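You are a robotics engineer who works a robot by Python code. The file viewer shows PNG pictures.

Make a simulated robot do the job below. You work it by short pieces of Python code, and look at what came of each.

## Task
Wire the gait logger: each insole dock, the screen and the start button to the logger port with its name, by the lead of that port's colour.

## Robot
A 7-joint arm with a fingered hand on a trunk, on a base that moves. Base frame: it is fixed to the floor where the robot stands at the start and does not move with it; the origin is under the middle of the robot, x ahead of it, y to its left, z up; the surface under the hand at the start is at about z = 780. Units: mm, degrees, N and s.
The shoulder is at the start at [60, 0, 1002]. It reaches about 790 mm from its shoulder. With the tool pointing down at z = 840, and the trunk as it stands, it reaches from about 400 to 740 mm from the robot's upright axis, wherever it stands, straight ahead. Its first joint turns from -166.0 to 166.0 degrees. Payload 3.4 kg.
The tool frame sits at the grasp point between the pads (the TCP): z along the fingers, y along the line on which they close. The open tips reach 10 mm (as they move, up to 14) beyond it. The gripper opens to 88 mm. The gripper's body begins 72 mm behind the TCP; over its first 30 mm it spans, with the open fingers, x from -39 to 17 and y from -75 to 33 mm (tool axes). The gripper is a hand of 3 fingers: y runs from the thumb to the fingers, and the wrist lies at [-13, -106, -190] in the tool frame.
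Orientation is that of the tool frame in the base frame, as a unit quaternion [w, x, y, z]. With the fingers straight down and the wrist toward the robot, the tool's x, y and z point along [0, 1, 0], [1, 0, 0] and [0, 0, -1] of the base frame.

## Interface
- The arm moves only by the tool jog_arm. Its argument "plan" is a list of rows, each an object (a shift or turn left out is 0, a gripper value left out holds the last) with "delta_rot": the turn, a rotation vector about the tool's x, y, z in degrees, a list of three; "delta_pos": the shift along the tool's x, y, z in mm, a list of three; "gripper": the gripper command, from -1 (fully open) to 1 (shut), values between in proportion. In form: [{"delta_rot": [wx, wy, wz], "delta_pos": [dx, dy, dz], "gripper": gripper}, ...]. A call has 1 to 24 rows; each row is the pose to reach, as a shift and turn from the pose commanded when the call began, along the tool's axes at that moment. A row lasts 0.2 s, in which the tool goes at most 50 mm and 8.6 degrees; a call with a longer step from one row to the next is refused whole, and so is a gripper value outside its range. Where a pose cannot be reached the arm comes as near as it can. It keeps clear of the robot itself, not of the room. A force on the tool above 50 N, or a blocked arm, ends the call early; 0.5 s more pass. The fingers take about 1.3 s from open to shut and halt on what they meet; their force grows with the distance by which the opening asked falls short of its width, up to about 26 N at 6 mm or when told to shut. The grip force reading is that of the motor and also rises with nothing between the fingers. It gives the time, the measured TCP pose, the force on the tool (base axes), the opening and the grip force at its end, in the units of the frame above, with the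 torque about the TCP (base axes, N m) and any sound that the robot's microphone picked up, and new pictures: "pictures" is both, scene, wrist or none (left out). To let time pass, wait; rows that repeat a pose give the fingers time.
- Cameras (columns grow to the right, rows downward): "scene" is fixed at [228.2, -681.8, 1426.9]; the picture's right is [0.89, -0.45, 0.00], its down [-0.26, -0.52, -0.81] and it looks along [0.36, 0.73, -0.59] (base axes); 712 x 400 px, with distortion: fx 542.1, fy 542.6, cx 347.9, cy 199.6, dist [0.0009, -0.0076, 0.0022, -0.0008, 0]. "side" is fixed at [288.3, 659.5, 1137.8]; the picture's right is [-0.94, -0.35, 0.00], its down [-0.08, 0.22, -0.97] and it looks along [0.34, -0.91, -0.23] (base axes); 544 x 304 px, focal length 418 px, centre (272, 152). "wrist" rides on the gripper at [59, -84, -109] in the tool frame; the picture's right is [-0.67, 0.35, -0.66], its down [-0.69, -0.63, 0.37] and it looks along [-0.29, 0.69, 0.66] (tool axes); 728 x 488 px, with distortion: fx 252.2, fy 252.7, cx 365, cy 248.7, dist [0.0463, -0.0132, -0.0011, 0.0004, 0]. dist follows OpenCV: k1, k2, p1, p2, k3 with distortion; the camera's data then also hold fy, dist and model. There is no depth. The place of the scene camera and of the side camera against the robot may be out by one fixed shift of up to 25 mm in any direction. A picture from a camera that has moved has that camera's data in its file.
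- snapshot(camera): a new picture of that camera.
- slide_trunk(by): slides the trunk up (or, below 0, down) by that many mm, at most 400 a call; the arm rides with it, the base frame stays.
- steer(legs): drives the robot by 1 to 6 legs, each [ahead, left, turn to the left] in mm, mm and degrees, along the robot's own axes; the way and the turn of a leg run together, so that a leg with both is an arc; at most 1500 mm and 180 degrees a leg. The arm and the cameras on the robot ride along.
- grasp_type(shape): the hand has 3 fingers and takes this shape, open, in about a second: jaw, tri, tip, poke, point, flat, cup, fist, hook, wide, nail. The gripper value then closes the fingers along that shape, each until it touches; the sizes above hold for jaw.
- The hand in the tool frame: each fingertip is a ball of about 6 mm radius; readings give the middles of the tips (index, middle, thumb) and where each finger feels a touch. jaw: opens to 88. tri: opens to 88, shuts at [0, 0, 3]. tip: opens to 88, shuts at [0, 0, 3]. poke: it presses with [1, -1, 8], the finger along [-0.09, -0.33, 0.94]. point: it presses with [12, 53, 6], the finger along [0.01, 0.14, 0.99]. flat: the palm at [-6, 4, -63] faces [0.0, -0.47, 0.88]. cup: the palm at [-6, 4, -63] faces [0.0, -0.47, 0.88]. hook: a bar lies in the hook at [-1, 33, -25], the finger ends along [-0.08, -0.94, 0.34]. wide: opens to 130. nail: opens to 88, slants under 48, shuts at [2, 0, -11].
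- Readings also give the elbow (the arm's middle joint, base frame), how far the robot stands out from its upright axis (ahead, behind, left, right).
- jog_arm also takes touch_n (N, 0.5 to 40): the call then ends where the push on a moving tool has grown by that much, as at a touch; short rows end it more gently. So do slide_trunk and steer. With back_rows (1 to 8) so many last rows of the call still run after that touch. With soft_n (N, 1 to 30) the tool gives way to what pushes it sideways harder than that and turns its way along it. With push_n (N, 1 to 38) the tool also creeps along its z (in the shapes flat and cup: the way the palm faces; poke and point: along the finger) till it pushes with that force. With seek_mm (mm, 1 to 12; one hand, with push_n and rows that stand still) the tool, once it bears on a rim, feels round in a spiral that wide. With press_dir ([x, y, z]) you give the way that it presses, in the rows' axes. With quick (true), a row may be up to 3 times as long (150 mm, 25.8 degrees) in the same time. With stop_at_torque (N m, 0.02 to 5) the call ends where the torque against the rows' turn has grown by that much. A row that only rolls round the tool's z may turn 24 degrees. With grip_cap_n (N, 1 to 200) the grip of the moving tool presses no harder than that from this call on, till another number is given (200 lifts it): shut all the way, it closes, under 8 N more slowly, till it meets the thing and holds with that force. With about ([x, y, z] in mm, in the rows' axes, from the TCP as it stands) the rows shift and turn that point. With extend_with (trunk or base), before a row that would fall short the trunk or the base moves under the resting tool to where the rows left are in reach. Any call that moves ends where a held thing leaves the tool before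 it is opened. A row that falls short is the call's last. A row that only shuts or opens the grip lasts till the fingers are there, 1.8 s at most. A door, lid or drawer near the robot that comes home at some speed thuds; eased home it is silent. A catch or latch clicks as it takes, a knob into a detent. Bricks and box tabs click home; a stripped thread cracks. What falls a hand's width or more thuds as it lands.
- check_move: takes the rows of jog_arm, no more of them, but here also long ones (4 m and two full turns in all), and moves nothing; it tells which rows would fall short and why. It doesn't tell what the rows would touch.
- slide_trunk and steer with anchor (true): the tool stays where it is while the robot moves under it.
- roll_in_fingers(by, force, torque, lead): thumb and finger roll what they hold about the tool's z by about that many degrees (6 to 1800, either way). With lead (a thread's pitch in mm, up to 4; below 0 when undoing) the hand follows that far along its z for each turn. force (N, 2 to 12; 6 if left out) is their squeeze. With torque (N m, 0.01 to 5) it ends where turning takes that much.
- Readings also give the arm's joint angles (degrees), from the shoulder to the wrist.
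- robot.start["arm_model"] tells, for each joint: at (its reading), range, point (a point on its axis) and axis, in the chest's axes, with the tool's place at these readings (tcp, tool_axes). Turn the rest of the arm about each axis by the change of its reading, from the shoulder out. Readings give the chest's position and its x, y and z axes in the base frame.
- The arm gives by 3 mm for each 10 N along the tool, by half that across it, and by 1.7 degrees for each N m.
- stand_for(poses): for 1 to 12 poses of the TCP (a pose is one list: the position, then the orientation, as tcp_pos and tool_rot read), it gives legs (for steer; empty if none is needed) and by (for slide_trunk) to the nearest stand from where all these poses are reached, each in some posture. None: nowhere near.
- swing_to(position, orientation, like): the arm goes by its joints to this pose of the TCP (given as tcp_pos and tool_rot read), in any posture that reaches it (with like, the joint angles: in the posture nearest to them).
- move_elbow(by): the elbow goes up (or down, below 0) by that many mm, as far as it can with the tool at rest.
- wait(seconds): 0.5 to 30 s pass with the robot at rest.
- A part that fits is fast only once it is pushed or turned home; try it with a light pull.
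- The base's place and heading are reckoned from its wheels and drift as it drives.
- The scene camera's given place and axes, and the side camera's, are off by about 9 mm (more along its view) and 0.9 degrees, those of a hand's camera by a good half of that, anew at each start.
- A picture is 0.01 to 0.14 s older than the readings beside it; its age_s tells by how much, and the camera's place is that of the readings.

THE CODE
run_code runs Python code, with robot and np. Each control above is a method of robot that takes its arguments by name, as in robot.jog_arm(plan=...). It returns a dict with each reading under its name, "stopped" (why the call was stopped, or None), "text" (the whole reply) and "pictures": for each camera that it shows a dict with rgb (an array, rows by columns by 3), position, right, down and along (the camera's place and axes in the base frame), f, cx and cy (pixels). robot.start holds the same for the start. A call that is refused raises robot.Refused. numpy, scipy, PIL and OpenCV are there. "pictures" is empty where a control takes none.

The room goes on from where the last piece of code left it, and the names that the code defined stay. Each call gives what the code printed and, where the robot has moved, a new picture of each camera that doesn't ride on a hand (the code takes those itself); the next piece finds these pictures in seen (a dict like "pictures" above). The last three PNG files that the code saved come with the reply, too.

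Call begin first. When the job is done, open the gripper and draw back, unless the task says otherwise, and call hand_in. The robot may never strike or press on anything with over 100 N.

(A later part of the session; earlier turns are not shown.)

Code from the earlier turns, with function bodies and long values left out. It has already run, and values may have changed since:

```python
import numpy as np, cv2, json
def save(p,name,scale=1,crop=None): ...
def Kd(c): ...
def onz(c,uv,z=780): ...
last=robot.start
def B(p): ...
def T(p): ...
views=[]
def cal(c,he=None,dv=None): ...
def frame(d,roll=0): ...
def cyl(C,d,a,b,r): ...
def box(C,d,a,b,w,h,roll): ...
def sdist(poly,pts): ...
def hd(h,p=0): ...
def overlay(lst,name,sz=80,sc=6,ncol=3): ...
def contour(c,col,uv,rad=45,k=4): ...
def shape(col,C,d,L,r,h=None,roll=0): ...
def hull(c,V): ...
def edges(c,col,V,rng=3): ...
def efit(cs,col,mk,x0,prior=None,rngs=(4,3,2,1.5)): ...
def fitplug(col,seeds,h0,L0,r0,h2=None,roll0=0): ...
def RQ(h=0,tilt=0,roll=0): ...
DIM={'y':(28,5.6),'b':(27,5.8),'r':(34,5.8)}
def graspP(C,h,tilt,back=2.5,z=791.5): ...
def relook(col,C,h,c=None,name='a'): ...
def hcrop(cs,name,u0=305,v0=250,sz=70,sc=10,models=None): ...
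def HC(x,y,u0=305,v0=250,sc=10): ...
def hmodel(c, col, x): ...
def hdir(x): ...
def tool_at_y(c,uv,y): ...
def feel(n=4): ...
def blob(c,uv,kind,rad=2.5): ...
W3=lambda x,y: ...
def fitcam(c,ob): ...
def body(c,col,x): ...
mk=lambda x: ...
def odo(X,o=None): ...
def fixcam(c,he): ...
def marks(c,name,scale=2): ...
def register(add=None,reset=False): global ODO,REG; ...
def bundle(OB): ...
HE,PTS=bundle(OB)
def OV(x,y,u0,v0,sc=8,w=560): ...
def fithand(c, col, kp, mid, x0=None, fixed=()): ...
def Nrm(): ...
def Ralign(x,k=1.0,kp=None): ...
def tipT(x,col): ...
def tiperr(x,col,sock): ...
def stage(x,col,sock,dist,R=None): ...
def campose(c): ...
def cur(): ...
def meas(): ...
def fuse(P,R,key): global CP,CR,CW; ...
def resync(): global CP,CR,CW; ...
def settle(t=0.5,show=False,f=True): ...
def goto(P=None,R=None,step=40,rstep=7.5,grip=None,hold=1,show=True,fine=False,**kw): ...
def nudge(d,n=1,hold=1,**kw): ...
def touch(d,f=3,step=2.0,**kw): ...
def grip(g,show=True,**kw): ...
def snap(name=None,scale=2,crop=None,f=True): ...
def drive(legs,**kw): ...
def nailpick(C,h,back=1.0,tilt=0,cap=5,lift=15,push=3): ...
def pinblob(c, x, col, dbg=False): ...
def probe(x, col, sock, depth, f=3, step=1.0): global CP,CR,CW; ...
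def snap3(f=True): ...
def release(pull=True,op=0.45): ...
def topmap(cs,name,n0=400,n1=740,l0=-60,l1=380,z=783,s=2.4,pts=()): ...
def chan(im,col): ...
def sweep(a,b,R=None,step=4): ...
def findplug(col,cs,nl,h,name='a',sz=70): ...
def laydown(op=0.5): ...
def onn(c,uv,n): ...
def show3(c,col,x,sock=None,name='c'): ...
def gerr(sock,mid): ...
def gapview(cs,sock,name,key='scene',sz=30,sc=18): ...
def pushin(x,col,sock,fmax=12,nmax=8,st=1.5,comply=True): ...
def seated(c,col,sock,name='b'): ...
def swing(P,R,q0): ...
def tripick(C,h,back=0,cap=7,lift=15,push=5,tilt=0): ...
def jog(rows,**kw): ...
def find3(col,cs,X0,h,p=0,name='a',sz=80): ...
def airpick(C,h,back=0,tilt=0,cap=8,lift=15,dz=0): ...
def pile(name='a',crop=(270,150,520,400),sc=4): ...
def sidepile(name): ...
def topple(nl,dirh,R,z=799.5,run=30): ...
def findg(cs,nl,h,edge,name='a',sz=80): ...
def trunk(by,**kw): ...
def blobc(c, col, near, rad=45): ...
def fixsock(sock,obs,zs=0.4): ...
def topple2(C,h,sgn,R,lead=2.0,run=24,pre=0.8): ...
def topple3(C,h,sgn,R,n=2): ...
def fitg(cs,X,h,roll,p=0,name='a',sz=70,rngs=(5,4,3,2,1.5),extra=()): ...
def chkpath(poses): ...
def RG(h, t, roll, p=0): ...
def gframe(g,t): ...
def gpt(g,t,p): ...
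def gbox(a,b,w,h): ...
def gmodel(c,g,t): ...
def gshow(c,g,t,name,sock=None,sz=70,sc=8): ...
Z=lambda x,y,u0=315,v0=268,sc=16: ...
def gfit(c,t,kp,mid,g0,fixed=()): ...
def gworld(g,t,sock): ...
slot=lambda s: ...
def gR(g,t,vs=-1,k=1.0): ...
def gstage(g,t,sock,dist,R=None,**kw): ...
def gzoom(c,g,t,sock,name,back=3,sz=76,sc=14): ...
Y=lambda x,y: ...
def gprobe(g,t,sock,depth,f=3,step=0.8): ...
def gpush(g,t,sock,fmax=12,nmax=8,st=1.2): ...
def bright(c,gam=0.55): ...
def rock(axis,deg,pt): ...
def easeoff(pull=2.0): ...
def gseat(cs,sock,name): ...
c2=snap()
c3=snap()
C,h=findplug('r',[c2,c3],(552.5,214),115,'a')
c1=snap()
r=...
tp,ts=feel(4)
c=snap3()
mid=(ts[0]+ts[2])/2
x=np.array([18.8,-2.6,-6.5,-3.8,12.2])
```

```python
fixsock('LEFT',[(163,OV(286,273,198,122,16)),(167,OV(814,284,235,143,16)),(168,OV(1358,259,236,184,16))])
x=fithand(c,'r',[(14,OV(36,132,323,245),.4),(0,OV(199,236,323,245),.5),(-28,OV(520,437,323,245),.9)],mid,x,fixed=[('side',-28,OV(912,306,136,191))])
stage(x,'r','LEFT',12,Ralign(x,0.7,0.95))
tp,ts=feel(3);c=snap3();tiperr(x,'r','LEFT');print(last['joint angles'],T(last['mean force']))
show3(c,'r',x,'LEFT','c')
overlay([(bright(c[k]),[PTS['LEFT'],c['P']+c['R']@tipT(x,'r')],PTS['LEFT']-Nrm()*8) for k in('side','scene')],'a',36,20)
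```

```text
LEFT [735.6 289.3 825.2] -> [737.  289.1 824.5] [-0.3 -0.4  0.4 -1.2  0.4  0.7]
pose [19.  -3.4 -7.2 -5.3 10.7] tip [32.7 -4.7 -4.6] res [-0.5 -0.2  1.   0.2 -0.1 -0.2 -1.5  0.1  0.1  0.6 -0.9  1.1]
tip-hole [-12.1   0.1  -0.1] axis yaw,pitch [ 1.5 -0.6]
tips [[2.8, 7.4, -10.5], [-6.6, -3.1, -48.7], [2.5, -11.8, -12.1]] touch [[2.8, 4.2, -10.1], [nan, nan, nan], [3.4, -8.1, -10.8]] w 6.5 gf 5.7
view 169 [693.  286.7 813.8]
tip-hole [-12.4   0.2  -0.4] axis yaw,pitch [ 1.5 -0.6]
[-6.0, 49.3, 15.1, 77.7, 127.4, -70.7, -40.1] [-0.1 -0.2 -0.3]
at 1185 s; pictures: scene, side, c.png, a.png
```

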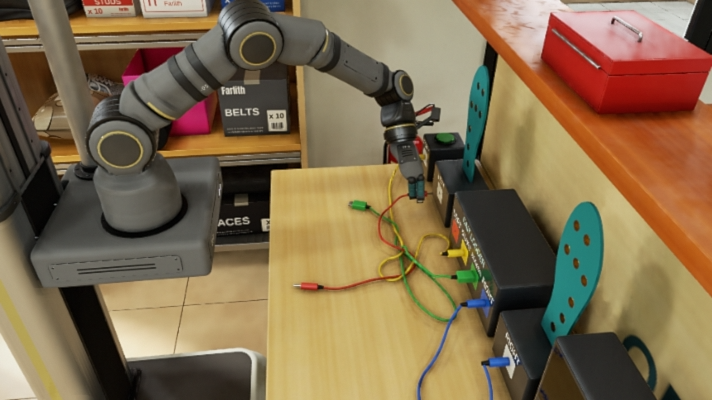

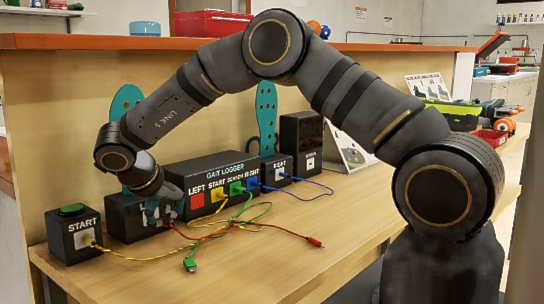

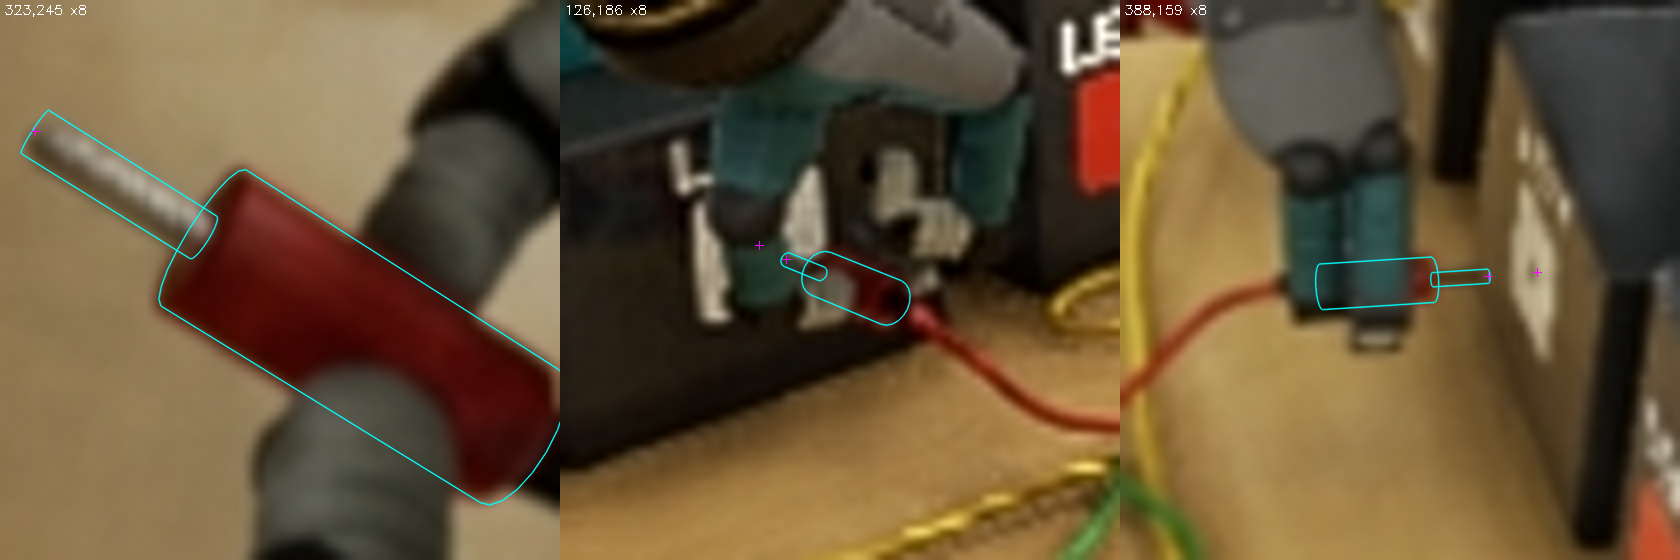

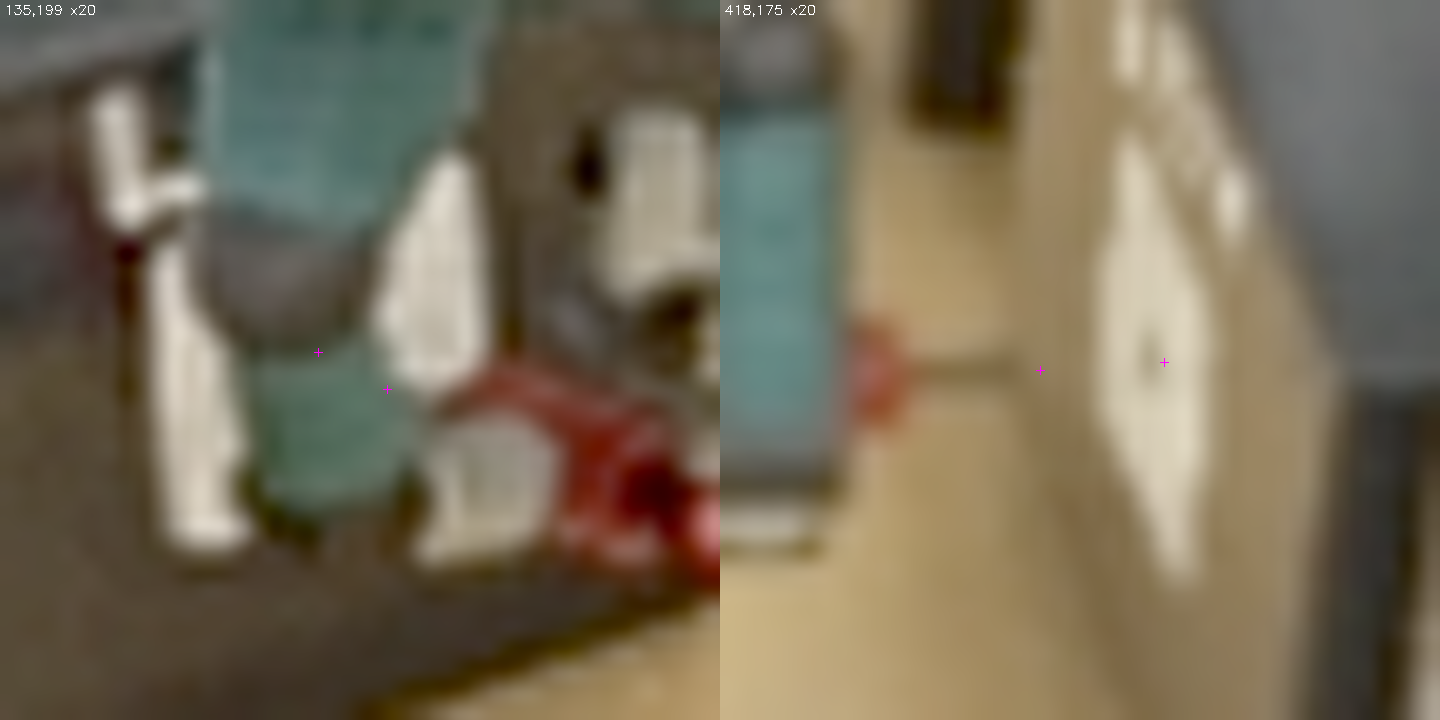

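```python
nudge([7,-0.2,0.5],3,1);settle();tiperr(x,'r','LEFT')
r=probe(x,'r','LEFT',8)
resync();tp,ts=feel(4);mid=(ts[0]+ts[2])/2
e=gerr('LEFT',mid)
nudge([0.0,-e[1]*0.7,-e[2]*0.6],2,1);settle();print(T(last['mean force']));e=gerr('LEFT',mid)
ok=pushin(x,'r','LEFT',4,4,1.2);print(ok)
c=snap3(False)
show3(c,'r',x,'LEFT','c')
overlay([(bright(c[k]),[PTS['LEFT']],PTS['LEFT']-Nrm()*8) for k in('side','scene')],'a',36,20)
```

```text
tip-hole [-5.5  0.2  0.1] axis yaw,pitch [ 1.5 -0.6]
touch [708.8 285.1 814.5] F [-3.2 -1.  -0.5] stop stopped in row 13: the force on the tool changed by as much 
tip depth [ 4.6 -0.8  1.3] F [-3.  -0.6 -0.7] [[3.7, 6.9, -10.8], [-6.7, -1.9, -48.5], [2.6, -11.8, -11.8]] [[3.0, 4.0, -10.9], None, [2.9, -7.3, -12.6]] 6.0
tips [[3.7, 7.0, -10.8], [-6.7, -1.9, -48.5], [2.7, -12.1, -11.7]] touch [[3.2, 3.8, -10.6], [nan, nan, nan], [3.6, -8.1, -10.8]] w 6.5 gf 5.4
grasp-axis [-25.5  -1.3   1.8]
[0.2 0.5 0. ]
grasp-axis [-25.7  -0.3   1.6]
depth [4.4 0.7 1.3] cmd 5.4 F [-2.5  0.3  0.1] Tq [0.01, -0.04, 0.02] [2.6, 7.4, -11.3] [1.8, -11.7, -11.8] 6.9 13.0
depth [ 6.   0.  -0.2] cmd 6.6 F [-4.  -0.3 -0.4] Tq [0.03, -0.02, -0.03] [3.8, 7.8, -10.0] [2.7, -11.3, -11.9] 6.6 12.9
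depth [4.8 0.5 0.2] cmd 7.8 F [-5.  -0.4  0.1] Tq [-0.0, -0.04, 0.0] [3.8, 7.8, -10.0] [2.7, -11.3, -11.9] 6.6 13.1
False
view 170 [710.7 286.7 813.3]
at 1197 s; pictures: scene, side, c.png, a.png
```

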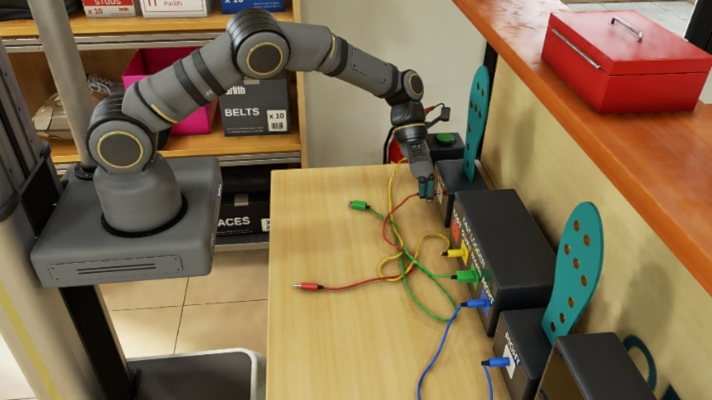

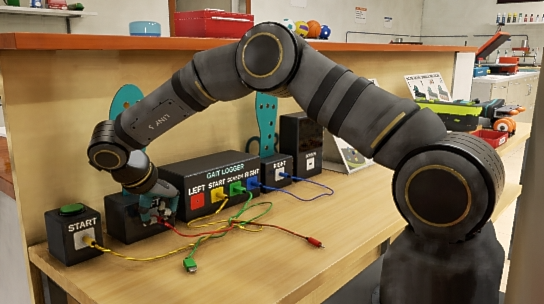

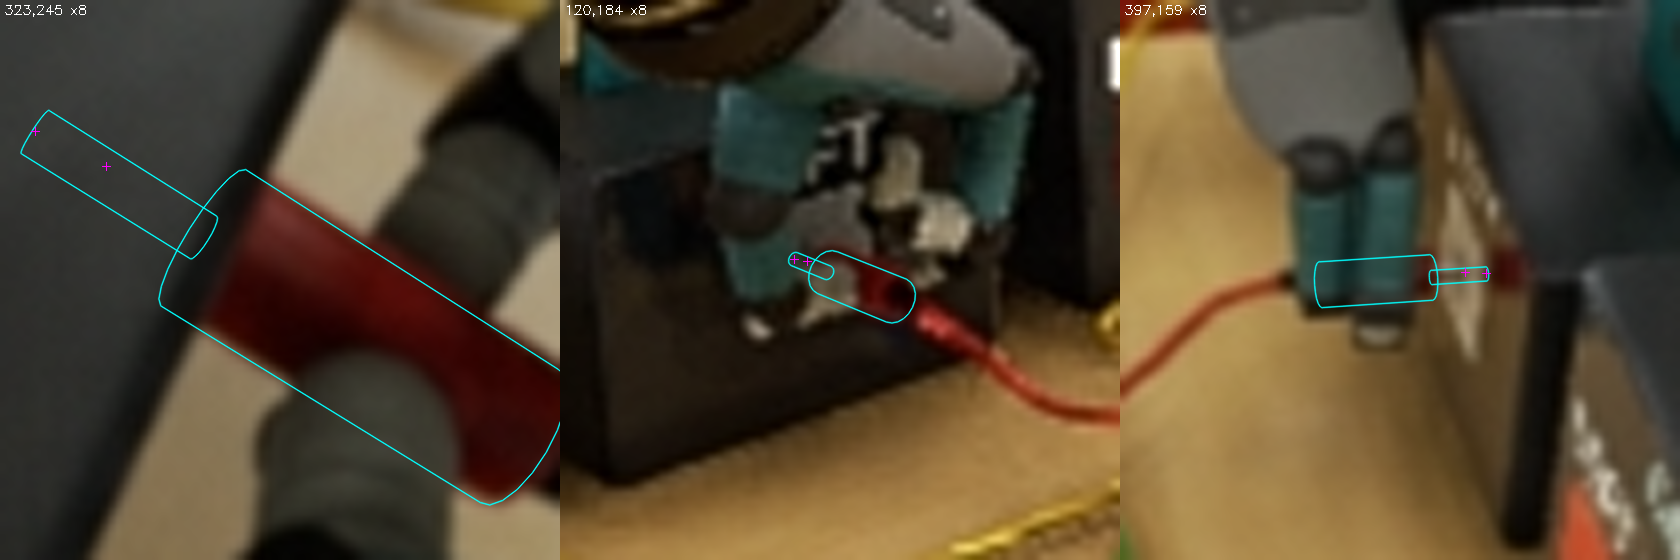

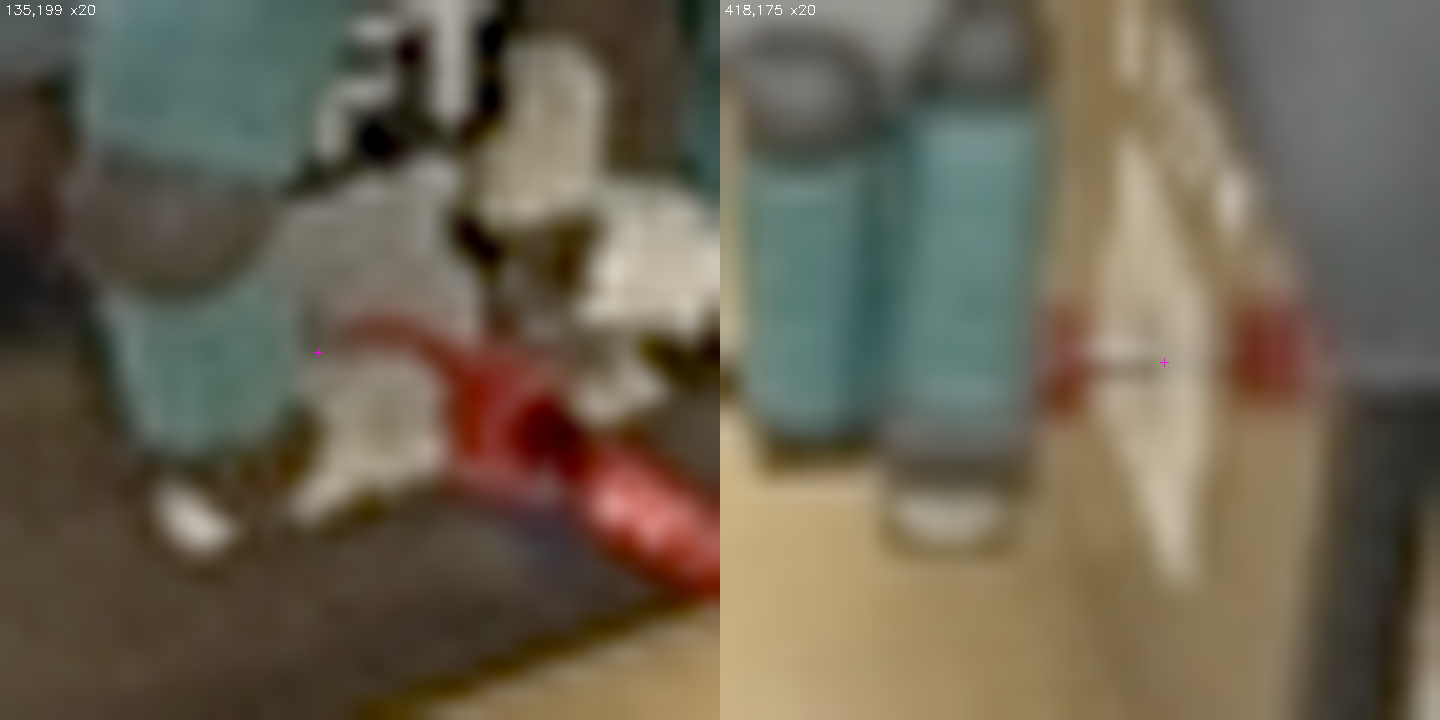

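```python
grip(1,grip_cap_n=20)
ok=pushin(x,'r','LEFT',17,12,1.3);print(ok,last.get('heard'))
c0=snap3(False)
if ok: pushin(x,'r','LEFT',14.5,3,1.0)
c=snap3(False)
show3(c,'r',x,'LEFT','c')
overlay([(bright(v['scene']),[PTS['LEFT']],PTS['LEFT']-Nrm()*8) for v in(c0,c)],'a',36,20)
```

```text
grip 5.2 15.8 None
depth [ 8.4  2.1 -0.2] cmd 9.1 F [-3.   1.   0.1] Tq [-0.04, 0.01, 0.03] [3.2, 7.0, -11.5] [3.3, -11.4, -11.8] 5.7 19.7
depth [ 9.8  0.8 -0.5] cmd 10.4 F [-6.2  0.6  0.3] Tq [0.02, -0.07, 0.0] [2.5, 6.9, -10.2] [3.3, -11.4, -11.8] 5.6 20.1
depth [10.3 -0.  -0.2] cmd 11.7 F [-6.9  0.5 -0.1] Tq [-0.04, -0.1, 0.02] [2.5, 6.9, -10.2] [3.3, -11.4, -11.8] 5.6 20.7
depth [10.8  0.9  0.5] cmd 13.0 F [-8.6  0.2 -0.1] Tq [-0.03, -0.07, -0.01] [2.5, 6.9, -10.2] [3.3, -11.4, -11.8] 5.6 20.3
depth [12.3  0.  -0.9] cmd 14.3 F [-9.6  1.   0.1] Tq [-0.03, -0.11, 0.01] [2.5, 6.9, -10.2] [1.6, -10.9, -11.6] 5.6 19.9
depth [11.9  0.8  0. ] cmd 15.6 F [-10.8   0.4   0.3] Tq [0.02, -0.14, 0.02] [2.5, 6.9, -10.2] [1.6, -10.9, -11.6] 5.6 19.9
depth [13.6  1.8 -0.7] cmd 16.9 F [-10.9  -0.1  -0.5] Tq [-0.01, -0.13, 0.03] [2.5, 6.9, -10.2] [1.6, -10.9, -11.6] 6.0 19.8
SOUND heard snap
depth [13.8  1.7 -0.3] cmd 18.2 F [-9.2  0.7 -0.6] Tq [0.0, -0.09, -0.02] [2.5, 6.9, -10.2] [1.6, -10.9, -11.6] 5.5 19.5
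True snap
view 171 [719.2 288.  814.5]
depth [15.   1.3  0.4] cmd 19.2 F [-9.9  0.2 -0.7] Tq [-0.0, -0.13, -0.02] [2.5, 6.9, -10.2] [1.6, -10.9, -11.6] 5.5 19.8
depth [17.8  1.1  0.7] cmd 20.2 F [-10.3   0.9   0.4] Tq [-0.03, -0.15, -0.01] [3.6, 6.6, -12.0] [1.6, -10.9, -11.6] 5.5 19.8
depth [18.2  1.5  0.9] cmd 21.2 F [-14.    0.7  -0.8] Tq [0.01, -0.15, -0.01] [3.6, 6.6, -12.0] [1.6, -10.9, -11.6] 5.6 19.9
view 172 [721.  287.8 814.4]
at 1207 s; pictures: scene, side, c.png, a.png
```

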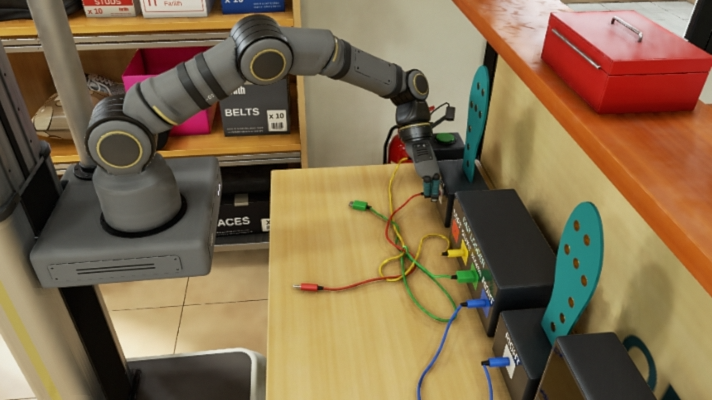

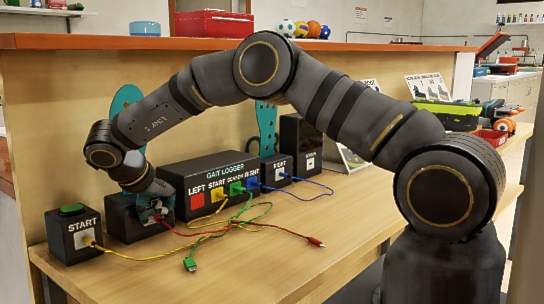

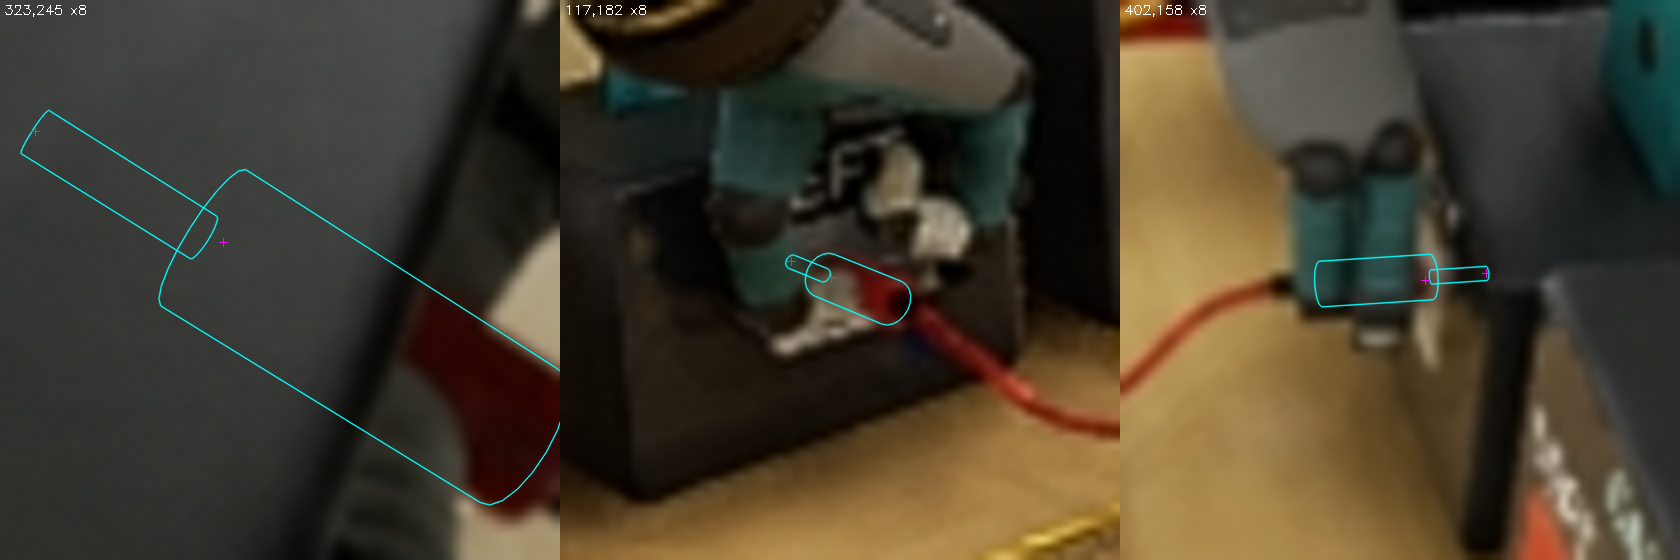

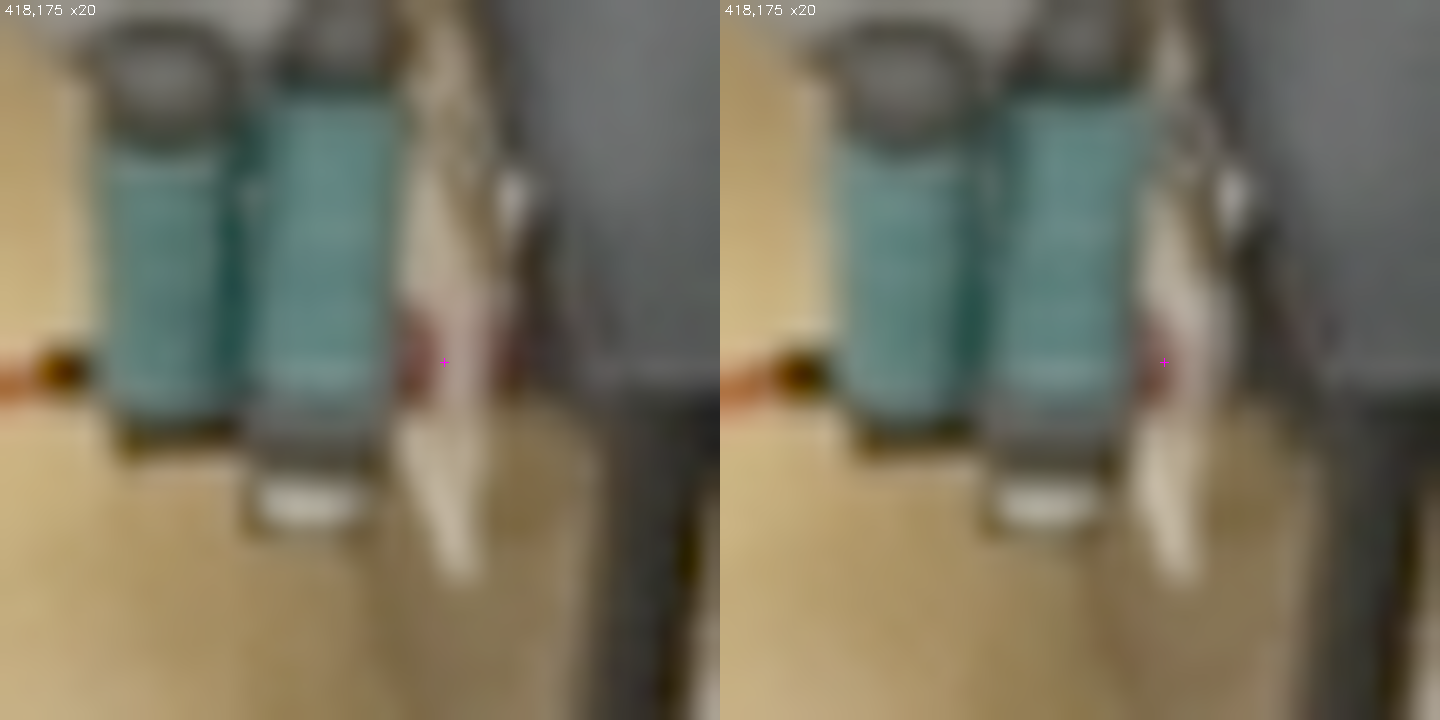

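```python
release()
goto(B([620,300,880]),RQ(15,12),step=25)
c=snap3();seated(c,'r','LEFT','b')
print([T(onz(c['scene'],uv,786)) for uv in [(301,286),(317,287)]])
save(c['scene'],'a',4,(250,150,520,400))
goto(B([580,250,920]),RQ(60,5),step=25)
swing(B([540,130,905]),RQ(135,5),[30,15,10,120,20,30,-40])
print(chkpath([(B([490,100,850]),RQ(175,18)),(B([462,92,776]),RQ(178,19))]))
```

```text
ease F [-10.3  -0.1  -0.9] [720.8 287.6 814.8]
ease F [-6.1  0.8 -0.6] [720.8 287.9 815. ]
ease F [-3.1  1.1 -0.8] [720.4 289.3 813.9]
ease F [-1.7  1.  -1.5] [720.2 289.3 813.9]
ease F [ 1.3  0.8 -1.6] [719.1 287.6 814.4]
ease F [ 4.   1.5 -0.2] [718.6 287.9 813.9]
grip 24.3 0.0 None
None [-0.1 -0.1 -0.2]
at [620.2 300.4 879.8] err 0.5 F [ 0.2  0.2 -0.2] w 24.4 q [-2.0, 22.3, 20.9, 109.4, 123.1, -59.0, -44.3]
view 173 [620.2 300.8 879.7]
[array([456.2,  98.6, 786. ]), array([482.8,  93.6, 786. ])]
at [579.7 249.8 919.6] err 0.5 F [ 0.1  0.2 -0. ] w 24.4 q [12.8, -2.8, 16.7, 130.1, 139.1, -24.2, -110.4]
like [  49.6   16.    14.3  110.9   40.    58.6 -101.9] 0.0
None [48.4, 15.8, 13.3, 110.7, 40.2, 58.9, -101.7]
every row is in reach
fingertips at the last pose, as now bent (base frame): [[473.0, -62.0, 785.0], [481.0, -88.0, 810.0], [460.0, -96.0, 786.0]]
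at 1225 s; pictures: scene, side, b.png, a.png
```

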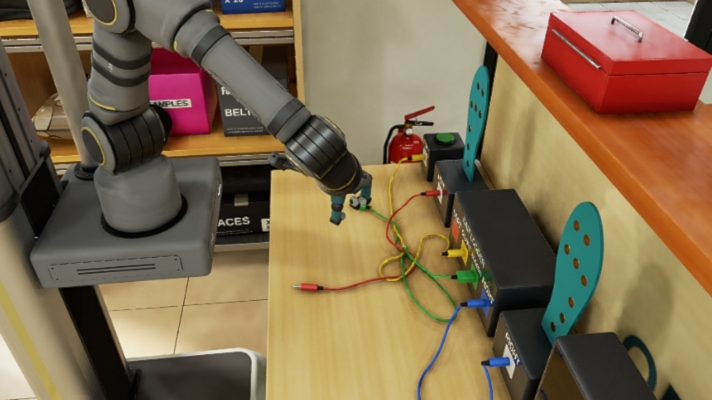

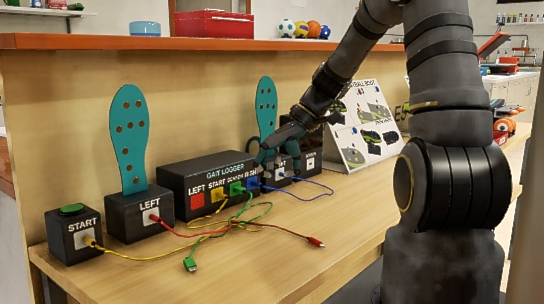

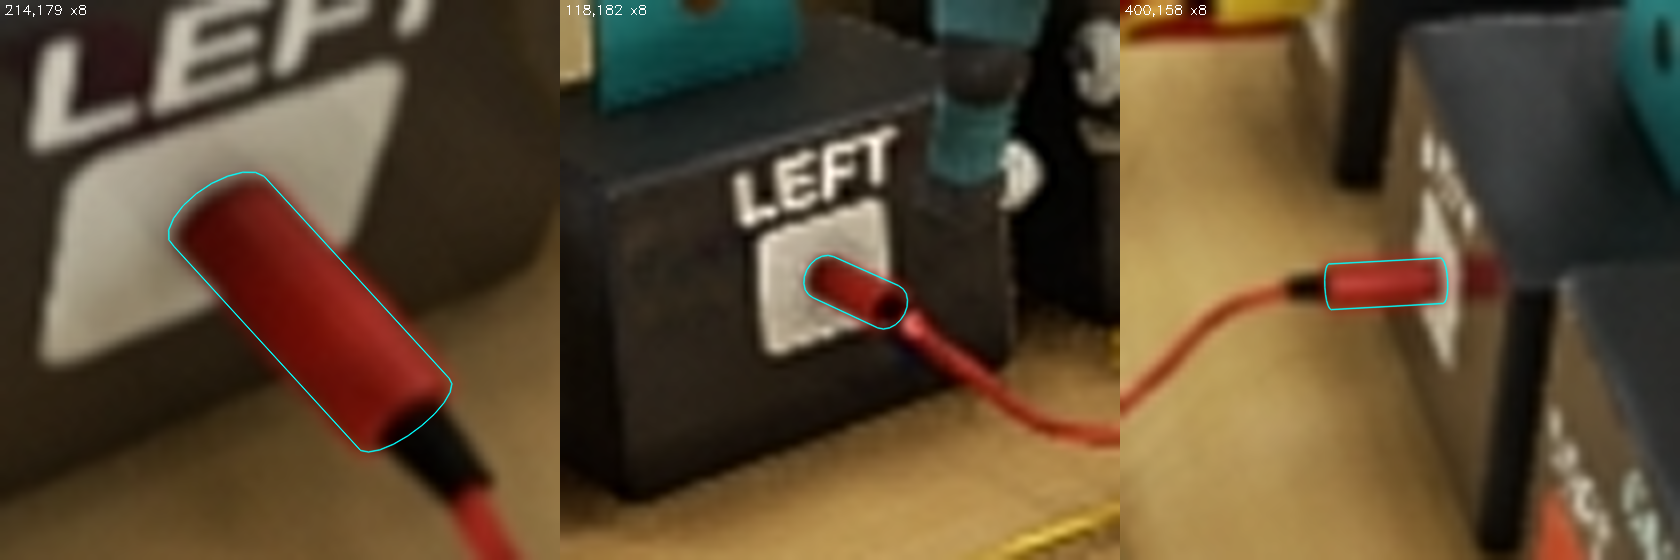

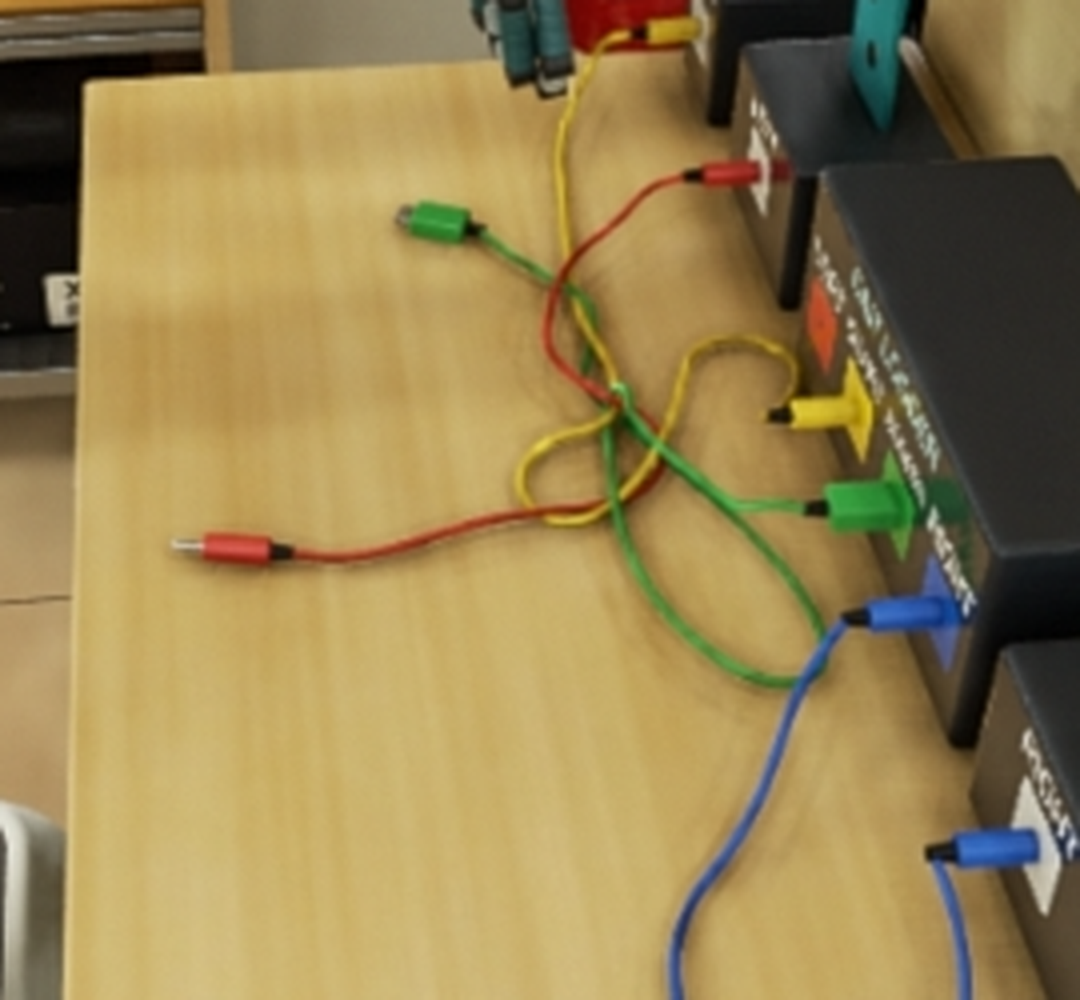

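```python
goto(B([500,100,855]),RQ(150,10),step=25,grip=0.52);c1=snap()
goto(B([488,92,825]),RQ(172,19),step=25);c2=snap()
b1,b2=[blobc(cc,'r',B([469,96,786]),30) for cc in (c1,c2)];print(b1,b2)
h0=b2[1] if np.cos(np.radians(b2[1]-172))>0 else b2[1]+180
C,h=findplug('r',[c1,c2],b2[0][:2],h0,'a')
```

```text
at [499.4  99.6 854.4] err 0.9 F [ 0.   0.  -0.1] w 21.0 q [51.7, 28.4, 11.1, 104.3, 31.9, 68.5, -114.7]
view 174 [499.2  99.5 854.4]
at [488.2  92.3 824.7] err 0.5 F [-0.  -0.3  0.1] w 21.0 q [46.1, 42.3, 11.0, 89.3, 17.4, 82.3, -118.6]
view 175 [488.3  92.5 824.6]
(array([469.1,  96.8, 786. ]), np.float64(167.56295469265956)) (array([474.7,  96. , 786. ]), np.float64(165.5176179847065))
plug [477.3  95.4 786.2] 168.5 0.2
at 1229 s; pictures: scene, side, a.png
```

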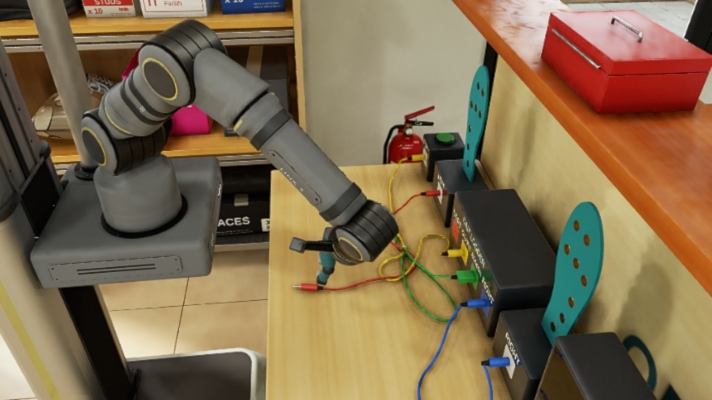

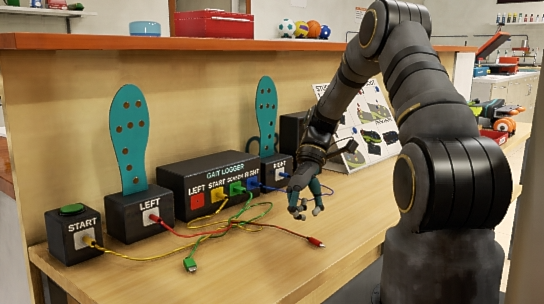

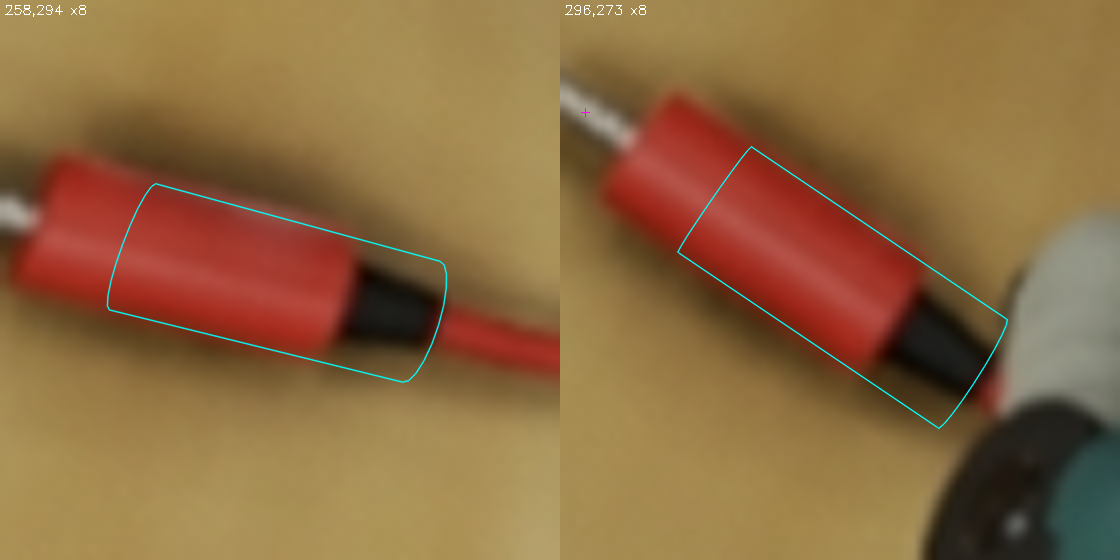

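```python
C,h=findplug('r',[c1,c2],(468.8,97),168.5,'a')
assert abs(T(C)[0]-469)<2
nailpick(C,h,back=4,tilt=19,cap=5,lift=15)
grip(1,grip_cap_n=13)
feel(3)
c=snap('b',2)
```

```text
plug [469.   97.1 786.2] 168.2 0.2
at [471.3  97.1 782.3] err 0.5 F [ 0.  -0.2 -0.2] w 21.0 q [47.8, 44.8, 10.3, 94.8, 18.7, 74.5, -120.5]
touch [471.4  96.2 776.3] F [-0.2 -0.2  1.2] stop stopped in row 9: the force on the tool changed by as much a
[471.5  96.5 776.3] [[2.1, 15.9, -11.2], [-6.9, -2.5, -40.4], [1.6, -17.1, -10.7]] [None, None, [-2.3, -14.3, -4.8]]
[471.2  96.6 775.8] [[3.2, 7.5, -11.1], [-7.1, -3.0, -41.9], [1.9, -12.3, -11.4]] [[1.7, 4.3, -10.2], None, [2.0, -7.7, -11.4]] 8.4
at [471.9  97.1 790.6] err 0.9 F [ 0.2 -0.   0. ] w 7.3 q [47.9, 43.8, 10.4, 94.9, 18.7, 75.3, -120.1]
[[2.4, 8.2, -10.0], [-7.4, -2.0, -45.0], [2.0, -13.1, -10.3]] [[2.3, 4.3, -9.9], None, [1.3, -7.8, -10.9]]
grip 6.5 5.6 None
tips [[2.4, 8.2, -10.0], [-7.5, -2.0, -48.6], [1.5, -12.2, -12.6]] touch [[2.7, 4.4, -10.1], [nan, nan, nan], [2.1, -7.8, -10.9]] w 6.5 gf 5.9
view 176 [471.6  97.6 790.6]
at 1240 s; pictures: scene, side, a.png, b.png
```

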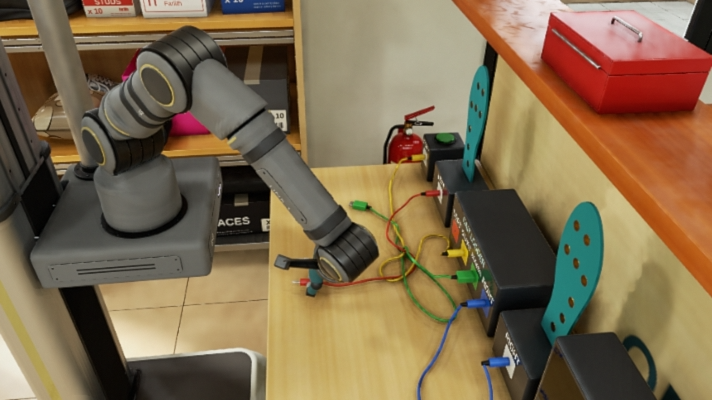

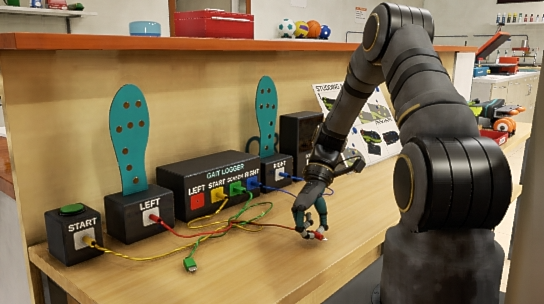

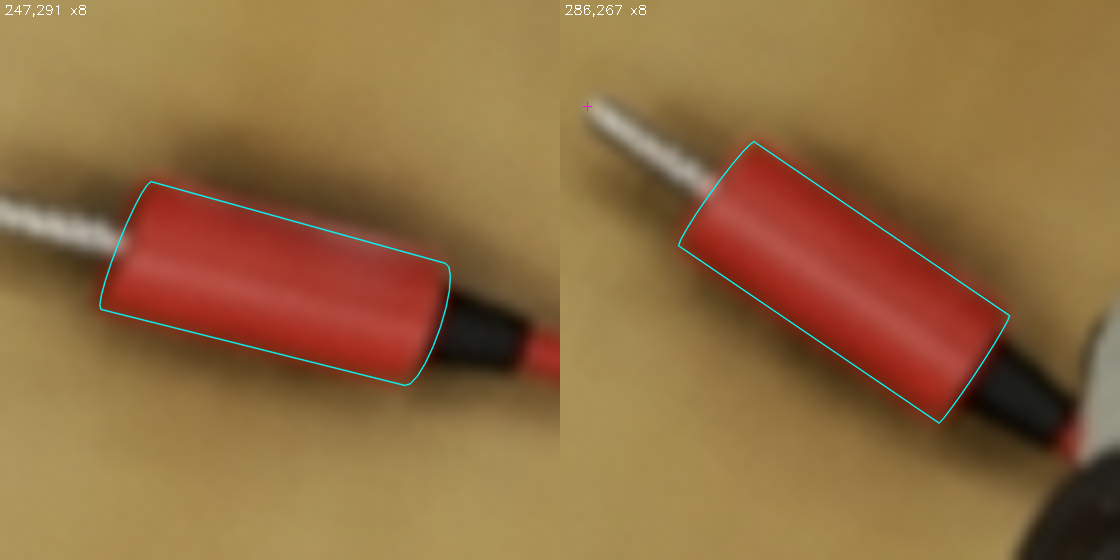

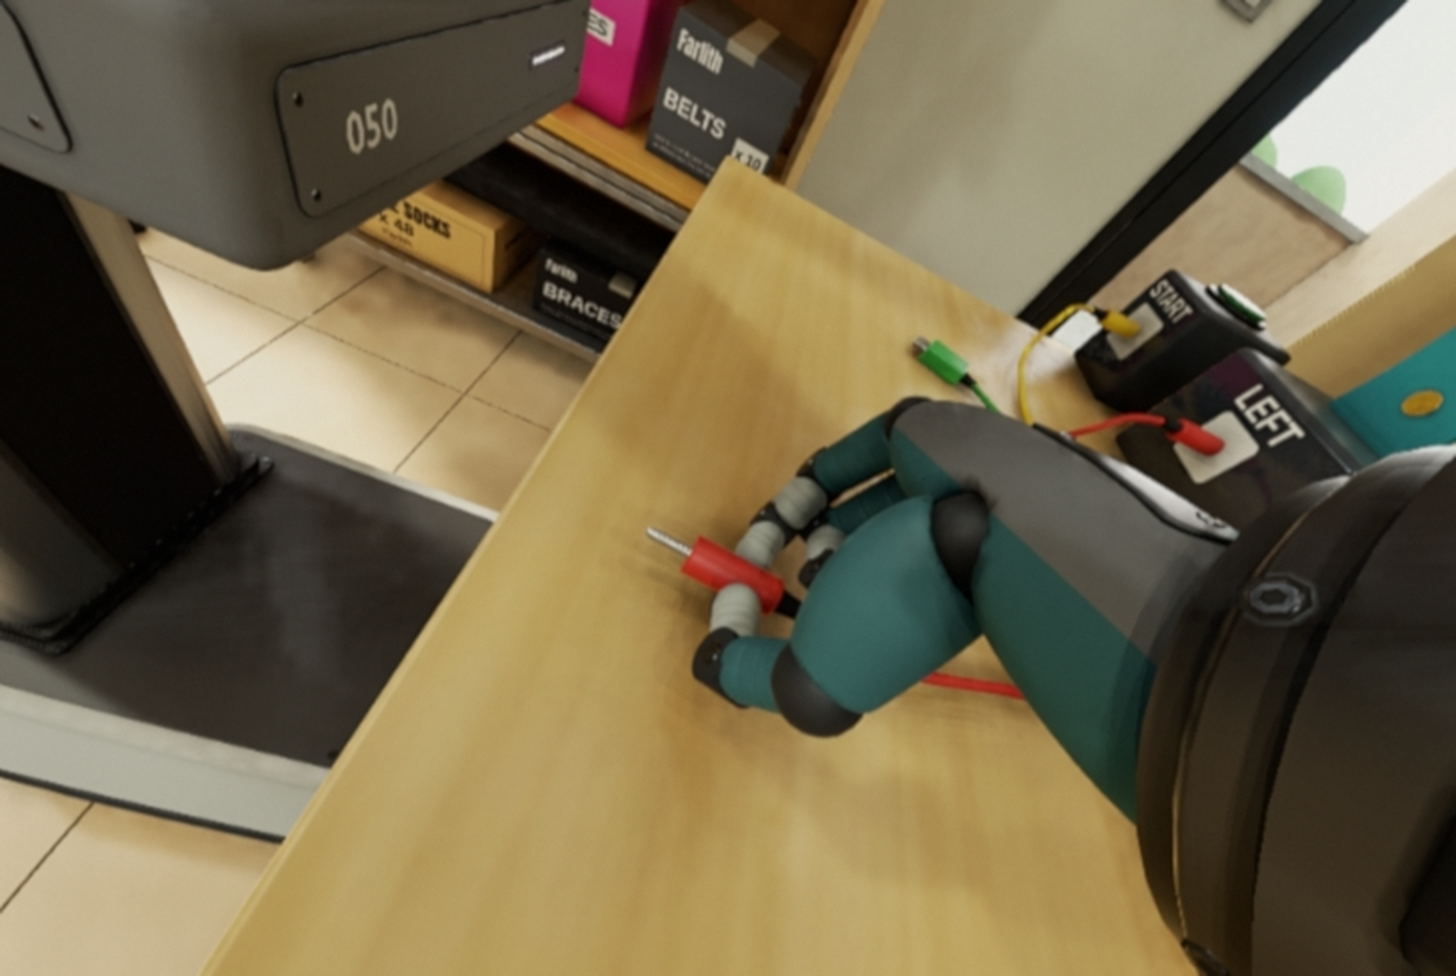

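```python
ps=[(B([510,125,825]),RQ(135,19)),(B([570,160,840]),RQ(80,19)),(B([610,170,835]),RQ(30,19)),(B([655,171,815]),RQ(0,19))]
print(chkpath(ps+[(B([722,171,812]),RQ(0,19))]))
for i,(P,R) in enumerate(ps):
    r=goto(P,R,step=12,rstep=5,touch_n=2)
    if r['stopped']: break
    if i==2: c1=snap()
tp,ts=feel(4);c=snap3();mid=(ts[0]+ts[2])/2
x=np.array([19,-2.8,-4.7,-3.8,19.])
show3(c,'r',x,'Lred','c');overlay([(cal(v),[PTS['Lred']],PTS['Lred']) for v in (views[163],c1,c)],'b',35,16)
```

```text
every row is in reach
fingertips at the last pose, as now bent (base frame): [[732.0, -104.0, 821.0], [715.0, -87.0, 854.0], [737.0, -85.0, 822.0]]
at [510.2 124.7 824.6] err 0.5 F [-0.  -0.3  0.1] w 6.5 q [50.1, 32.7, 11.0, 106.5, 37.3, 61.9, -102.4]
at [570.3 160.2 839.8] err 0.4 F [-0.1 -0.  -0.1] w 6.3 q [47.1, 16.1, 18.6, 129.6, 80.7, 22.1, -87.5]
at [609.9 169.8 834.9] err 0.3 F [-0.4  0.  -0.1] w 5.8 q [-48.3, 29.1, -57.9, 129.2, 165.0, 0.0, -96.9]
view 177 [610.3 170.  834.7]
at [654.4 171.1 814.4] err 0.8 F [ 0.3 -0.1  0. ] w 5.8 q [-39.1, 42.4, -43.2, 107.2, 155.3, -29.1, -55.3]
tips [[3.1, 6.8, -10.5], [-7.5, -2.0, -48.6], [2.5, -11.6, -11.1]] touch [[3.3, 3.8, -9.8], [nan, nan, nan], [1.9, -7.0, -10.7]] w 5.8 gf 5.8
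view 178 [654.1 171.2 814. ]
at 1257 s; pictures: scene, side, c.png, b.png
```

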